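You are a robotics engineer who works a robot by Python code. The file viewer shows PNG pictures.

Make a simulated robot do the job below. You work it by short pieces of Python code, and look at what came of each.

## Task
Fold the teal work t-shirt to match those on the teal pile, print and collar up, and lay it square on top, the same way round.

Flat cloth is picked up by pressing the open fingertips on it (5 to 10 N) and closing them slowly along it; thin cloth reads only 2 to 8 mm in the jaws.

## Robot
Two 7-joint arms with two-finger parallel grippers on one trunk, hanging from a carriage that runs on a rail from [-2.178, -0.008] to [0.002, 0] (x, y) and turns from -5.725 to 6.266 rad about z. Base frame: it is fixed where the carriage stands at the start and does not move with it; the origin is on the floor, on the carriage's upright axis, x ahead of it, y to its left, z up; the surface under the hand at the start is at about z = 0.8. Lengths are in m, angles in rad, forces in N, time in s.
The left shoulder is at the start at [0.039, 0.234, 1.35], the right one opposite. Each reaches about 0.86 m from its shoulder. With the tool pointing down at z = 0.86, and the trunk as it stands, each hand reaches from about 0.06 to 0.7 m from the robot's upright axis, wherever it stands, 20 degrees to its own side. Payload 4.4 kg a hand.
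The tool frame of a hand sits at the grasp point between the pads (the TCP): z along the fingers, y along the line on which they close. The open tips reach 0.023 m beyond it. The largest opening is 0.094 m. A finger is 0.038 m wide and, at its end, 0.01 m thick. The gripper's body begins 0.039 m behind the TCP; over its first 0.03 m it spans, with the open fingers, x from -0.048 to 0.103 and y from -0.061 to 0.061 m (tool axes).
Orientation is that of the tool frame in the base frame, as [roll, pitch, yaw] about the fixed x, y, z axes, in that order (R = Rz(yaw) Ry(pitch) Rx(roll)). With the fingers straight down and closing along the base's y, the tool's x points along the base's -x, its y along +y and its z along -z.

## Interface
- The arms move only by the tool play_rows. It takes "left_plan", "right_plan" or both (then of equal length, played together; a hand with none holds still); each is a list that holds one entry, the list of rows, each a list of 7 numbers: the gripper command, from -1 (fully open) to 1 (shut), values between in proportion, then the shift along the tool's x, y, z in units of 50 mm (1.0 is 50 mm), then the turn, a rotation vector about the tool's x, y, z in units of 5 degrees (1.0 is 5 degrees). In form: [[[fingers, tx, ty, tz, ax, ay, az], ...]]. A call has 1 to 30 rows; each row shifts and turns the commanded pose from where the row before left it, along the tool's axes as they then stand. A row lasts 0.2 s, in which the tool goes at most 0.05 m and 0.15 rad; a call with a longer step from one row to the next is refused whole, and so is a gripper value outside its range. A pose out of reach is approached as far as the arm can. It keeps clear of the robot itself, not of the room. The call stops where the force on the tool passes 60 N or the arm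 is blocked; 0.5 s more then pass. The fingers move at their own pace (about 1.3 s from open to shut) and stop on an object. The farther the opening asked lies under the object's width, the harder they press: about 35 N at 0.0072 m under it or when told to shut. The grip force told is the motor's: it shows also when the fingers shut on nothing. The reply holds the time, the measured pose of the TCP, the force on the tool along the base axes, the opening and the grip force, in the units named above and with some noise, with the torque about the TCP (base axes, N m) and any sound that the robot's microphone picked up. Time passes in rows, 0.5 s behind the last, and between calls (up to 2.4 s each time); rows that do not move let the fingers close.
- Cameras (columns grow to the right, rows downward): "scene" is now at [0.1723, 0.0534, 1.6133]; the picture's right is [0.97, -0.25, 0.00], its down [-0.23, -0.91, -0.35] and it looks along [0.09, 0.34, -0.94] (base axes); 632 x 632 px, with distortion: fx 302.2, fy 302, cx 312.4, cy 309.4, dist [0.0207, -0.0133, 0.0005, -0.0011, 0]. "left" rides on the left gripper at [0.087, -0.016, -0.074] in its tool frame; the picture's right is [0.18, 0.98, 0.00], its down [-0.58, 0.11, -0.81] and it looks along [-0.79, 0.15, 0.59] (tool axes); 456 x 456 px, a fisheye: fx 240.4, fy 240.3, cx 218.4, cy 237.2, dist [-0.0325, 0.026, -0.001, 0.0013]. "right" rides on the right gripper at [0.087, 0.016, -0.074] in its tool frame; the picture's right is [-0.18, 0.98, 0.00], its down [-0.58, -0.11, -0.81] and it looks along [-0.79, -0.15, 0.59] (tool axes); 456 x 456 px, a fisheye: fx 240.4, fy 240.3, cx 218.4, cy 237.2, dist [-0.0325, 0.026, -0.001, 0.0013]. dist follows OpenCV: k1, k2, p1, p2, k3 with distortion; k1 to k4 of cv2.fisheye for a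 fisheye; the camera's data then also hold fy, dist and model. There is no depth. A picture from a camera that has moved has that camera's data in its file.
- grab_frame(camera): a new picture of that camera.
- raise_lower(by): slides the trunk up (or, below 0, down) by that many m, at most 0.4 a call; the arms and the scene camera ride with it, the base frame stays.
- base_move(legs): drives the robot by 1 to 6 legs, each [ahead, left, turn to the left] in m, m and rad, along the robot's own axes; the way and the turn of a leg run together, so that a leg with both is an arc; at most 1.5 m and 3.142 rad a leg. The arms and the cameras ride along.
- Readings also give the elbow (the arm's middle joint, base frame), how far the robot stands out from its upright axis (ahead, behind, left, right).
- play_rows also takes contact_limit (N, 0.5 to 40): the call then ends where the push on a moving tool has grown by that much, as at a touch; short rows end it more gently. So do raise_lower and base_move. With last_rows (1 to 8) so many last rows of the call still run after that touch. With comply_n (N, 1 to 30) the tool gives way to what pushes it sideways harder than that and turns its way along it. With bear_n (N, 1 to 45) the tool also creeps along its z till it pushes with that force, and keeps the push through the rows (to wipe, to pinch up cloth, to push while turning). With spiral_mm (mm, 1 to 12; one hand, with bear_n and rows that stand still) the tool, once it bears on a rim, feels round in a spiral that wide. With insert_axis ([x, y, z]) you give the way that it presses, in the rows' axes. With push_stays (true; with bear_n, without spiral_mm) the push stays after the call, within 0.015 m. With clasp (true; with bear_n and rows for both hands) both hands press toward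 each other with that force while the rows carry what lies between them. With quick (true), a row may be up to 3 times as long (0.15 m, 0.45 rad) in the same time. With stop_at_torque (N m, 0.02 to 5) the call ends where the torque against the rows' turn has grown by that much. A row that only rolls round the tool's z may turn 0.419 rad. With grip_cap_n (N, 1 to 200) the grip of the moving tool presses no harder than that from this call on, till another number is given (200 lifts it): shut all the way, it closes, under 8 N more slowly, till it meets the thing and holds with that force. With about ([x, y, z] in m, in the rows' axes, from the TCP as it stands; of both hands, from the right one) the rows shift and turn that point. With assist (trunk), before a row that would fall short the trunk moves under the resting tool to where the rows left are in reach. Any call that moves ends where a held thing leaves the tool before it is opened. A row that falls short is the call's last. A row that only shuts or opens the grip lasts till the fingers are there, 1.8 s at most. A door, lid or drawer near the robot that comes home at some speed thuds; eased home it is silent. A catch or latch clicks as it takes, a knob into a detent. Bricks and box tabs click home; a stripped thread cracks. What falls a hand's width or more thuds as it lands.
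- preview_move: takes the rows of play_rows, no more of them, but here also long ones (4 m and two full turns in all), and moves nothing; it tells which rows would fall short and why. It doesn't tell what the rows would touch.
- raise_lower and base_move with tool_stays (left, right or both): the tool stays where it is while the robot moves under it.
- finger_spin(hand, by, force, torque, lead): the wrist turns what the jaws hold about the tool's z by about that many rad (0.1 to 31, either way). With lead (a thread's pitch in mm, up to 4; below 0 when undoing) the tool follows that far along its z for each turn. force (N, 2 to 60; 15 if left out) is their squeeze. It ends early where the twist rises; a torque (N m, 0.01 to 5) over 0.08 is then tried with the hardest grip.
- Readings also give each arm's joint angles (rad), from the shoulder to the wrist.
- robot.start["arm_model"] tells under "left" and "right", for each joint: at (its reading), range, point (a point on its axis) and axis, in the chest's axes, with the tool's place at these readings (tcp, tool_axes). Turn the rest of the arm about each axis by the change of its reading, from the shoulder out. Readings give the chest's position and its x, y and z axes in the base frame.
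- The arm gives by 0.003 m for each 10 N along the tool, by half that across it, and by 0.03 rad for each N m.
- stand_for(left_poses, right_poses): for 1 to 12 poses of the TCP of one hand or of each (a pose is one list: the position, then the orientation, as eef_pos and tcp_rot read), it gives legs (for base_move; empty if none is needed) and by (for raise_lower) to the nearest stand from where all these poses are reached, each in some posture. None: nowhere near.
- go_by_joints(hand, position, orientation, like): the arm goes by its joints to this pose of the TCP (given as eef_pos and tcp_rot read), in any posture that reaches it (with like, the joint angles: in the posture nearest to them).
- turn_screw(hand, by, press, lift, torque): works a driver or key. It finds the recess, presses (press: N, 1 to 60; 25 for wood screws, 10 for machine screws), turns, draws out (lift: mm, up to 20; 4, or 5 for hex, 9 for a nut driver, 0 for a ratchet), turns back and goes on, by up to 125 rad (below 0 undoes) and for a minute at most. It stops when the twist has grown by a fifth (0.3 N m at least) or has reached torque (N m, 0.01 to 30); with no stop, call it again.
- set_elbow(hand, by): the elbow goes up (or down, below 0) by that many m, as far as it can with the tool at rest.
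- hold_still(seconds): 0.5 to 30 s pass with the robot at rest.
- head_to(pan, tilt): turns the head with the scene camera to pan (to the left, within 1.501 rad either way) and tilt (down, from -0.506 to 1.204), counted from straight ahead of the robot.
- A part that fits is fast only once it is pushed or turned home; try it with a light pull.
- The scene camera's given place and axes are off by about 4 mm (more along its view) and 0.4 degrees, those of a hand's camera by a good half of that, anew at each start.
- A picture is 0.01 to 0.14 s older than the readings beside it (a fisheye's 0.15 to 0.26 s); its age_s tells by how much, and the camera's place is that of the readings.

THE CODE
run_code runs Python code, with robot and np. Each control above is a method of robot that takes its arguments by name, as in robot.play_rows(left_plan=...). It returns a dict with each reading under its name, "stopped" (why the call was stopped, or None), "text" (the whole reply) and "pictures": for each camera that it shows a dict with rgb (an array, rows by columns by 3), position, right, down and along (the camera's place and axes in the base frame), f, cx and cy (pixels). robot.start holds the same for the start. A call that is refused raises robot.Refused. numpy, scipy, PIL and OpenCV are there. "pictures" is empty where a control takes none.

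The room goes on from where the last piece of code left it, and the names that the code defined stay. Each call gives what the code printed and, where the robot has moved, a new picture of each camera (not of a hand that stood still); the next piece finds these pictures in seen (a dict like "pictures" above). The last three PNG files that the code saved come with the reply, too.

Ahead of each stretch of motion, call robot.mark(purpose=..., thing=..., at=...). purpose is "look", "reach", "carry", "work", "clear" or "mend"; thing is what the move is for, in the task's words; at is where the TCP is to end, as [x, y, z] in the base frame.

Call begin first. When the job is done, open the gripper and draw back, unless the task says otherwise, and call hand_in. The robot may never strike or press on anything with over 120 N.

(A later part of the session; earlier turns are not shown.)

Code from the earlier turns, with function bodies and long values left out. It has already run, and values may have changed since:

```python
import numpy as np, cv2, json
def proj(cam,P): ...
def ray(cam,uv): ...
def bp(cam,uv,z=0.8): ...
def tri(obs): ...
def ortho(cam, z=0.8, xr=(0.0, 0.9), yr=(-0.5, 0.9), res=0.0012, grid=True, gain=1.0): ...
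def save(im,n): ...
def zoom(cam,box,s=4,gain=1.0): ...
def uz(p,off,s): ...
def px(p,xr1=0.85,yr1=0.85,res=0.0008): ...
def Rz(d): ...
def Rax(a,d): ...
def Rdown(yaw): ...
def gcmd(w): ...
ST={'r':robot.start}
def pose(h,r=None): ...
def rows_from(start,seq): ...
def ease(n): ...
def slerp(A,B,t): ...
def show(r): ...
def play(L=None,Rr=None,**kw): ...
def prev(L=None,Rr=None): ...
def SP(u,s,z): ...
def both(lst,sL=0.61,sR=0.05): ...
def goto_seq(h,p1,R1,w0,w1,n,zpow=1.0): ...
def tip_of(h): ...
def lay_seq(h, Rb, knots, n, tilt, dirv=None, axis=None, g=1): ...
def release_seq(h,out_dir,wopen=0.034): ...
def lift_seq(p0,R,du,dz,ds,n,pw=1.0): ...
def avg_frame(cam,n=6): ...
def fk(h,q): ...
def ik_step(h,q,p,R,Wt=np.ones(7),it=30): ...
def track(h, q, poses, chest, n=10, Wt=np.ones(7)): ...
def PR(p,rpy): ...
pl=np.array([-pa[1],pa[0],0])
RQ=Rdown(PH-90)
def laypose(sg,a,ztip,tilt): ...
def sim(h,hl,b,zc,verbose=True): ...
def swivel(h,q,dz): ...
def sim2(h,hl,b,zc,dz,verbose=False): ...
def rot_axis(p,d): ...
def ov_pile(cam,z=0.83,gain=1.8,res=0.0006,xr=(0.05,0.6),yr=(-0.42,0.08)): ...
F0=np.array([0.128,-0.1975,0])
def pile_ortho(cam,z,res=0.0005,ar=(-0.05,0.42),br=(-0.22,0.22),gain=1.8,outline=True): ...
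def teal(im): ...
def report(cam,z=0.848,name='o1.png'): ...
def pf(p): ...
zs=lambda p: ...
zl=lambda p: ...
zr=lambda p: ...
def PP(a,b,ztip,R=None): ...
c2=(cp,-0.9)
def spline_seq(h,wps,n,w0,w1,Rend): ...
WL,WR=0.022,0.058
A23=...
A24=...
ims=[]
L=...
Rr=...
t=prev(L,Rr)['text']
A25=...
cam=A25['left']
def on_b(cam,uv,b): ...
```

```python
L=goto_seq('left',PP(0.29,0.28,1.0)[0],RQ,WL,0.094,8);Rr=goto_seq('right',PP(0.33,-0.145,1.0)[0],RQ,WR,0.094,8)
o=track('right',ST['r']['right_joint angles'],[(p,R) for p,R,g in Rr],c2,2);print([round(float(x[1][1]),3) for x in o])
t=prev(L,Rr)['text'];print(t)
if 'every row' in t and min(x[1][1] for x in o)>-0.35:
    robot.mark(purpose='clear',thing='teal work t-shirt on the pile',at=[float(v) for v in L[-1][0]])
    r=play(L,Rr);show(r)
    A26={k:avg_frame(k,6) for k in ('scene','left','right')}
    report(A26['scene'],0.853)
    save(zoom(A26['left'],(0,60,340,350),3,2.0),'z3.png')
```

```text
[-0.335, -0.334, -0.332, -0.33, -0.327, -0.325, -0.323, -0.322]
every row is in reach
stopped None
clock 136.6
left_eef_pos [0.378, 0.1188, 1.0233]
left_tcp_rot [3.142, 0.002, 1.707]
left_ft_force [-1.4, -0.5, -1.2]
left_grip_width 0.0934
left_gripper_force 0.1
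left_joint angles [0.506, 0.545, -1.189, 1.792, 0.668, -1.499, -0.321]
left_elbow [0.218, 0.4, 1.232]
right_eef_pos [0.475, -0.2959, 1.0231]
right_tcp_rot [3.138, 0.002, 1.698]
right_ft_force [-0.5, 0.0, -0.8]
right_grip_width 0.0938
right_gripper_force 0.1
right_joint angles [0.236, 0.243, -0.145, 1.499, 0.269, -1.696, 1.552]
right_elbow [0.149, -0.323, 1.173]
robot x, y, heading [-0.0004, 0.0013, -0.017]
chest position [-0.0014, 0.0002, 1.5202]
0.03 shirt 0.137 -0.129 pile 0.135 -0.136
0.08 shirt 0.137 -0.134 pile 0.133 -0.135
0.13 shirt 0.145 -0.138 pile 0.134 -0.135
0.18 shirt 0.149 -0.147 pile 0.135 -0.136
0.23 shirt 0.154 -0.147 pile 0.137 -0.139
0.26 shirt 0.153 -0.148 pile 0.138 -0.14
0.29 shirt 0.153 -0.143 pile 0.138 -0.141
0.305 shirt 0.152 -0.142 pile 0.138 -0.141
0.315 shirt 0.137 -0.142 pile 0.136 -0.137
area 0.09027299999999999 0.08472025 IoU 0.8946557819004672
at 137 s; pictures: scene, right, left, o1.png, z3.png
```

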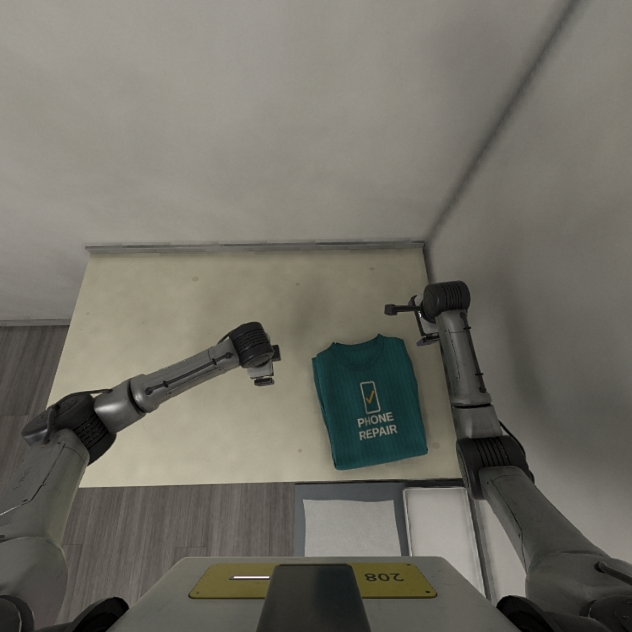

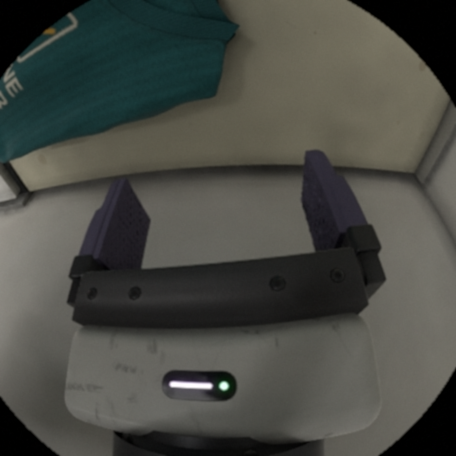

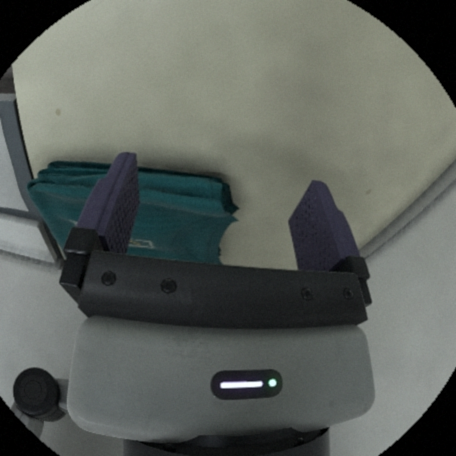

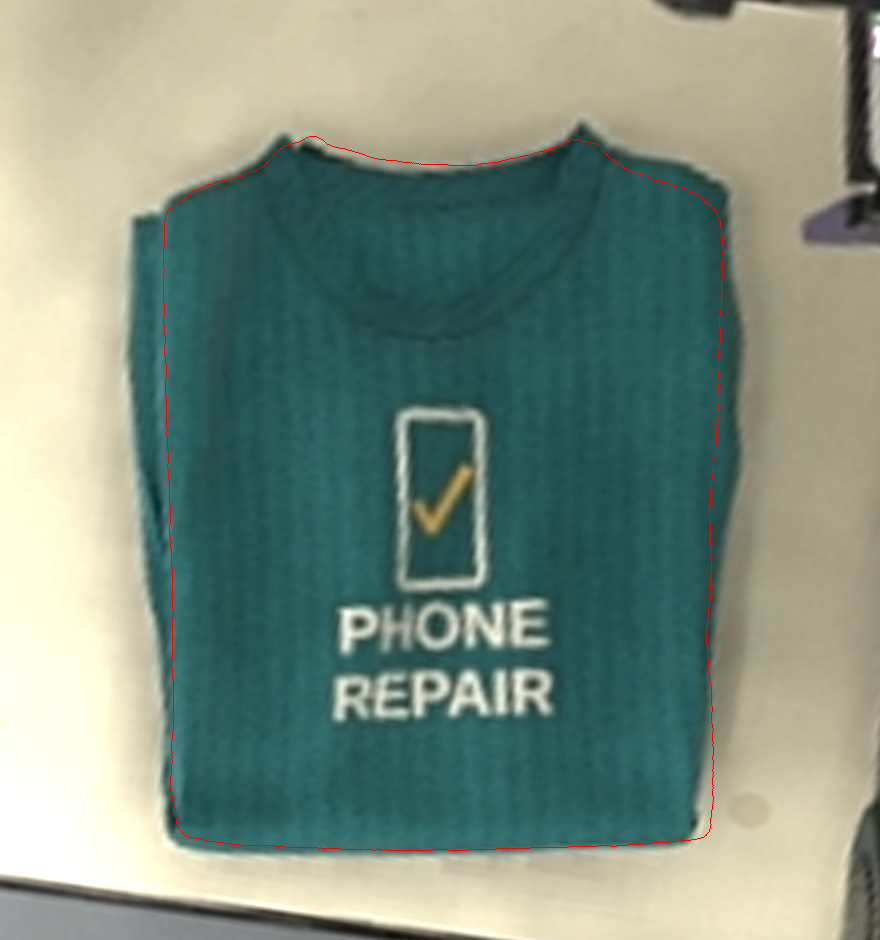

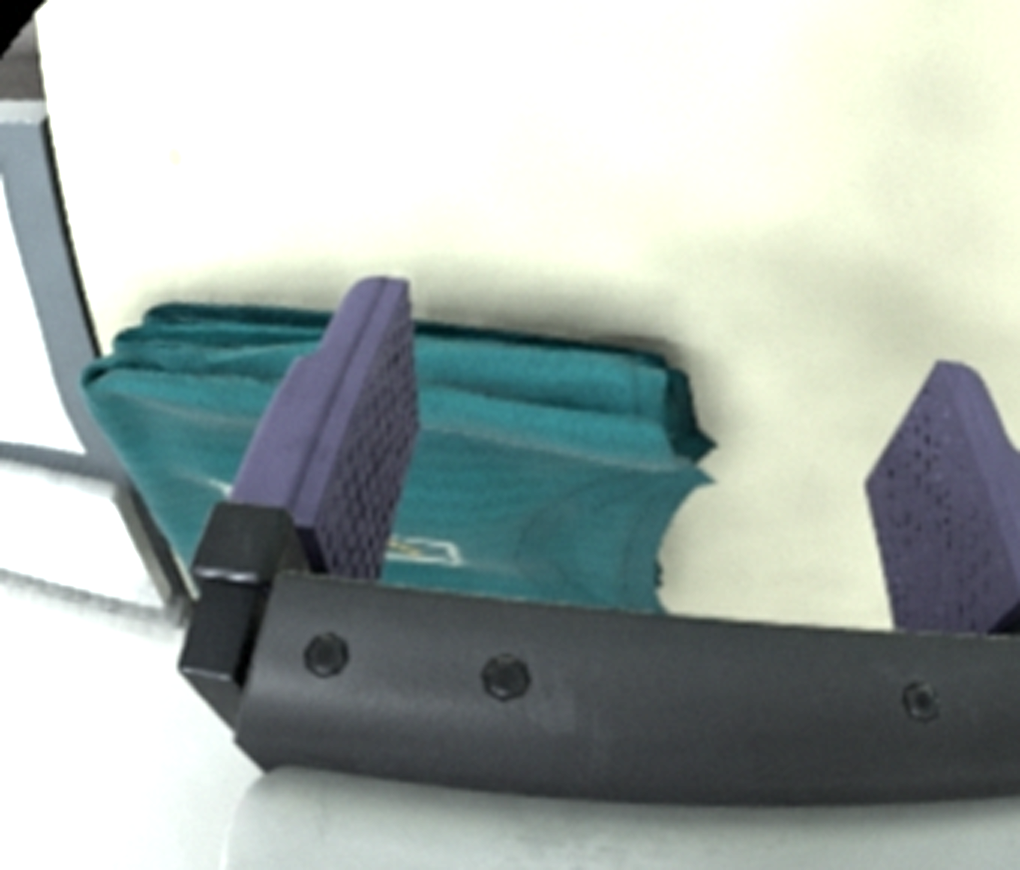

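Request:
hand_in()

```text
Handed in.
```

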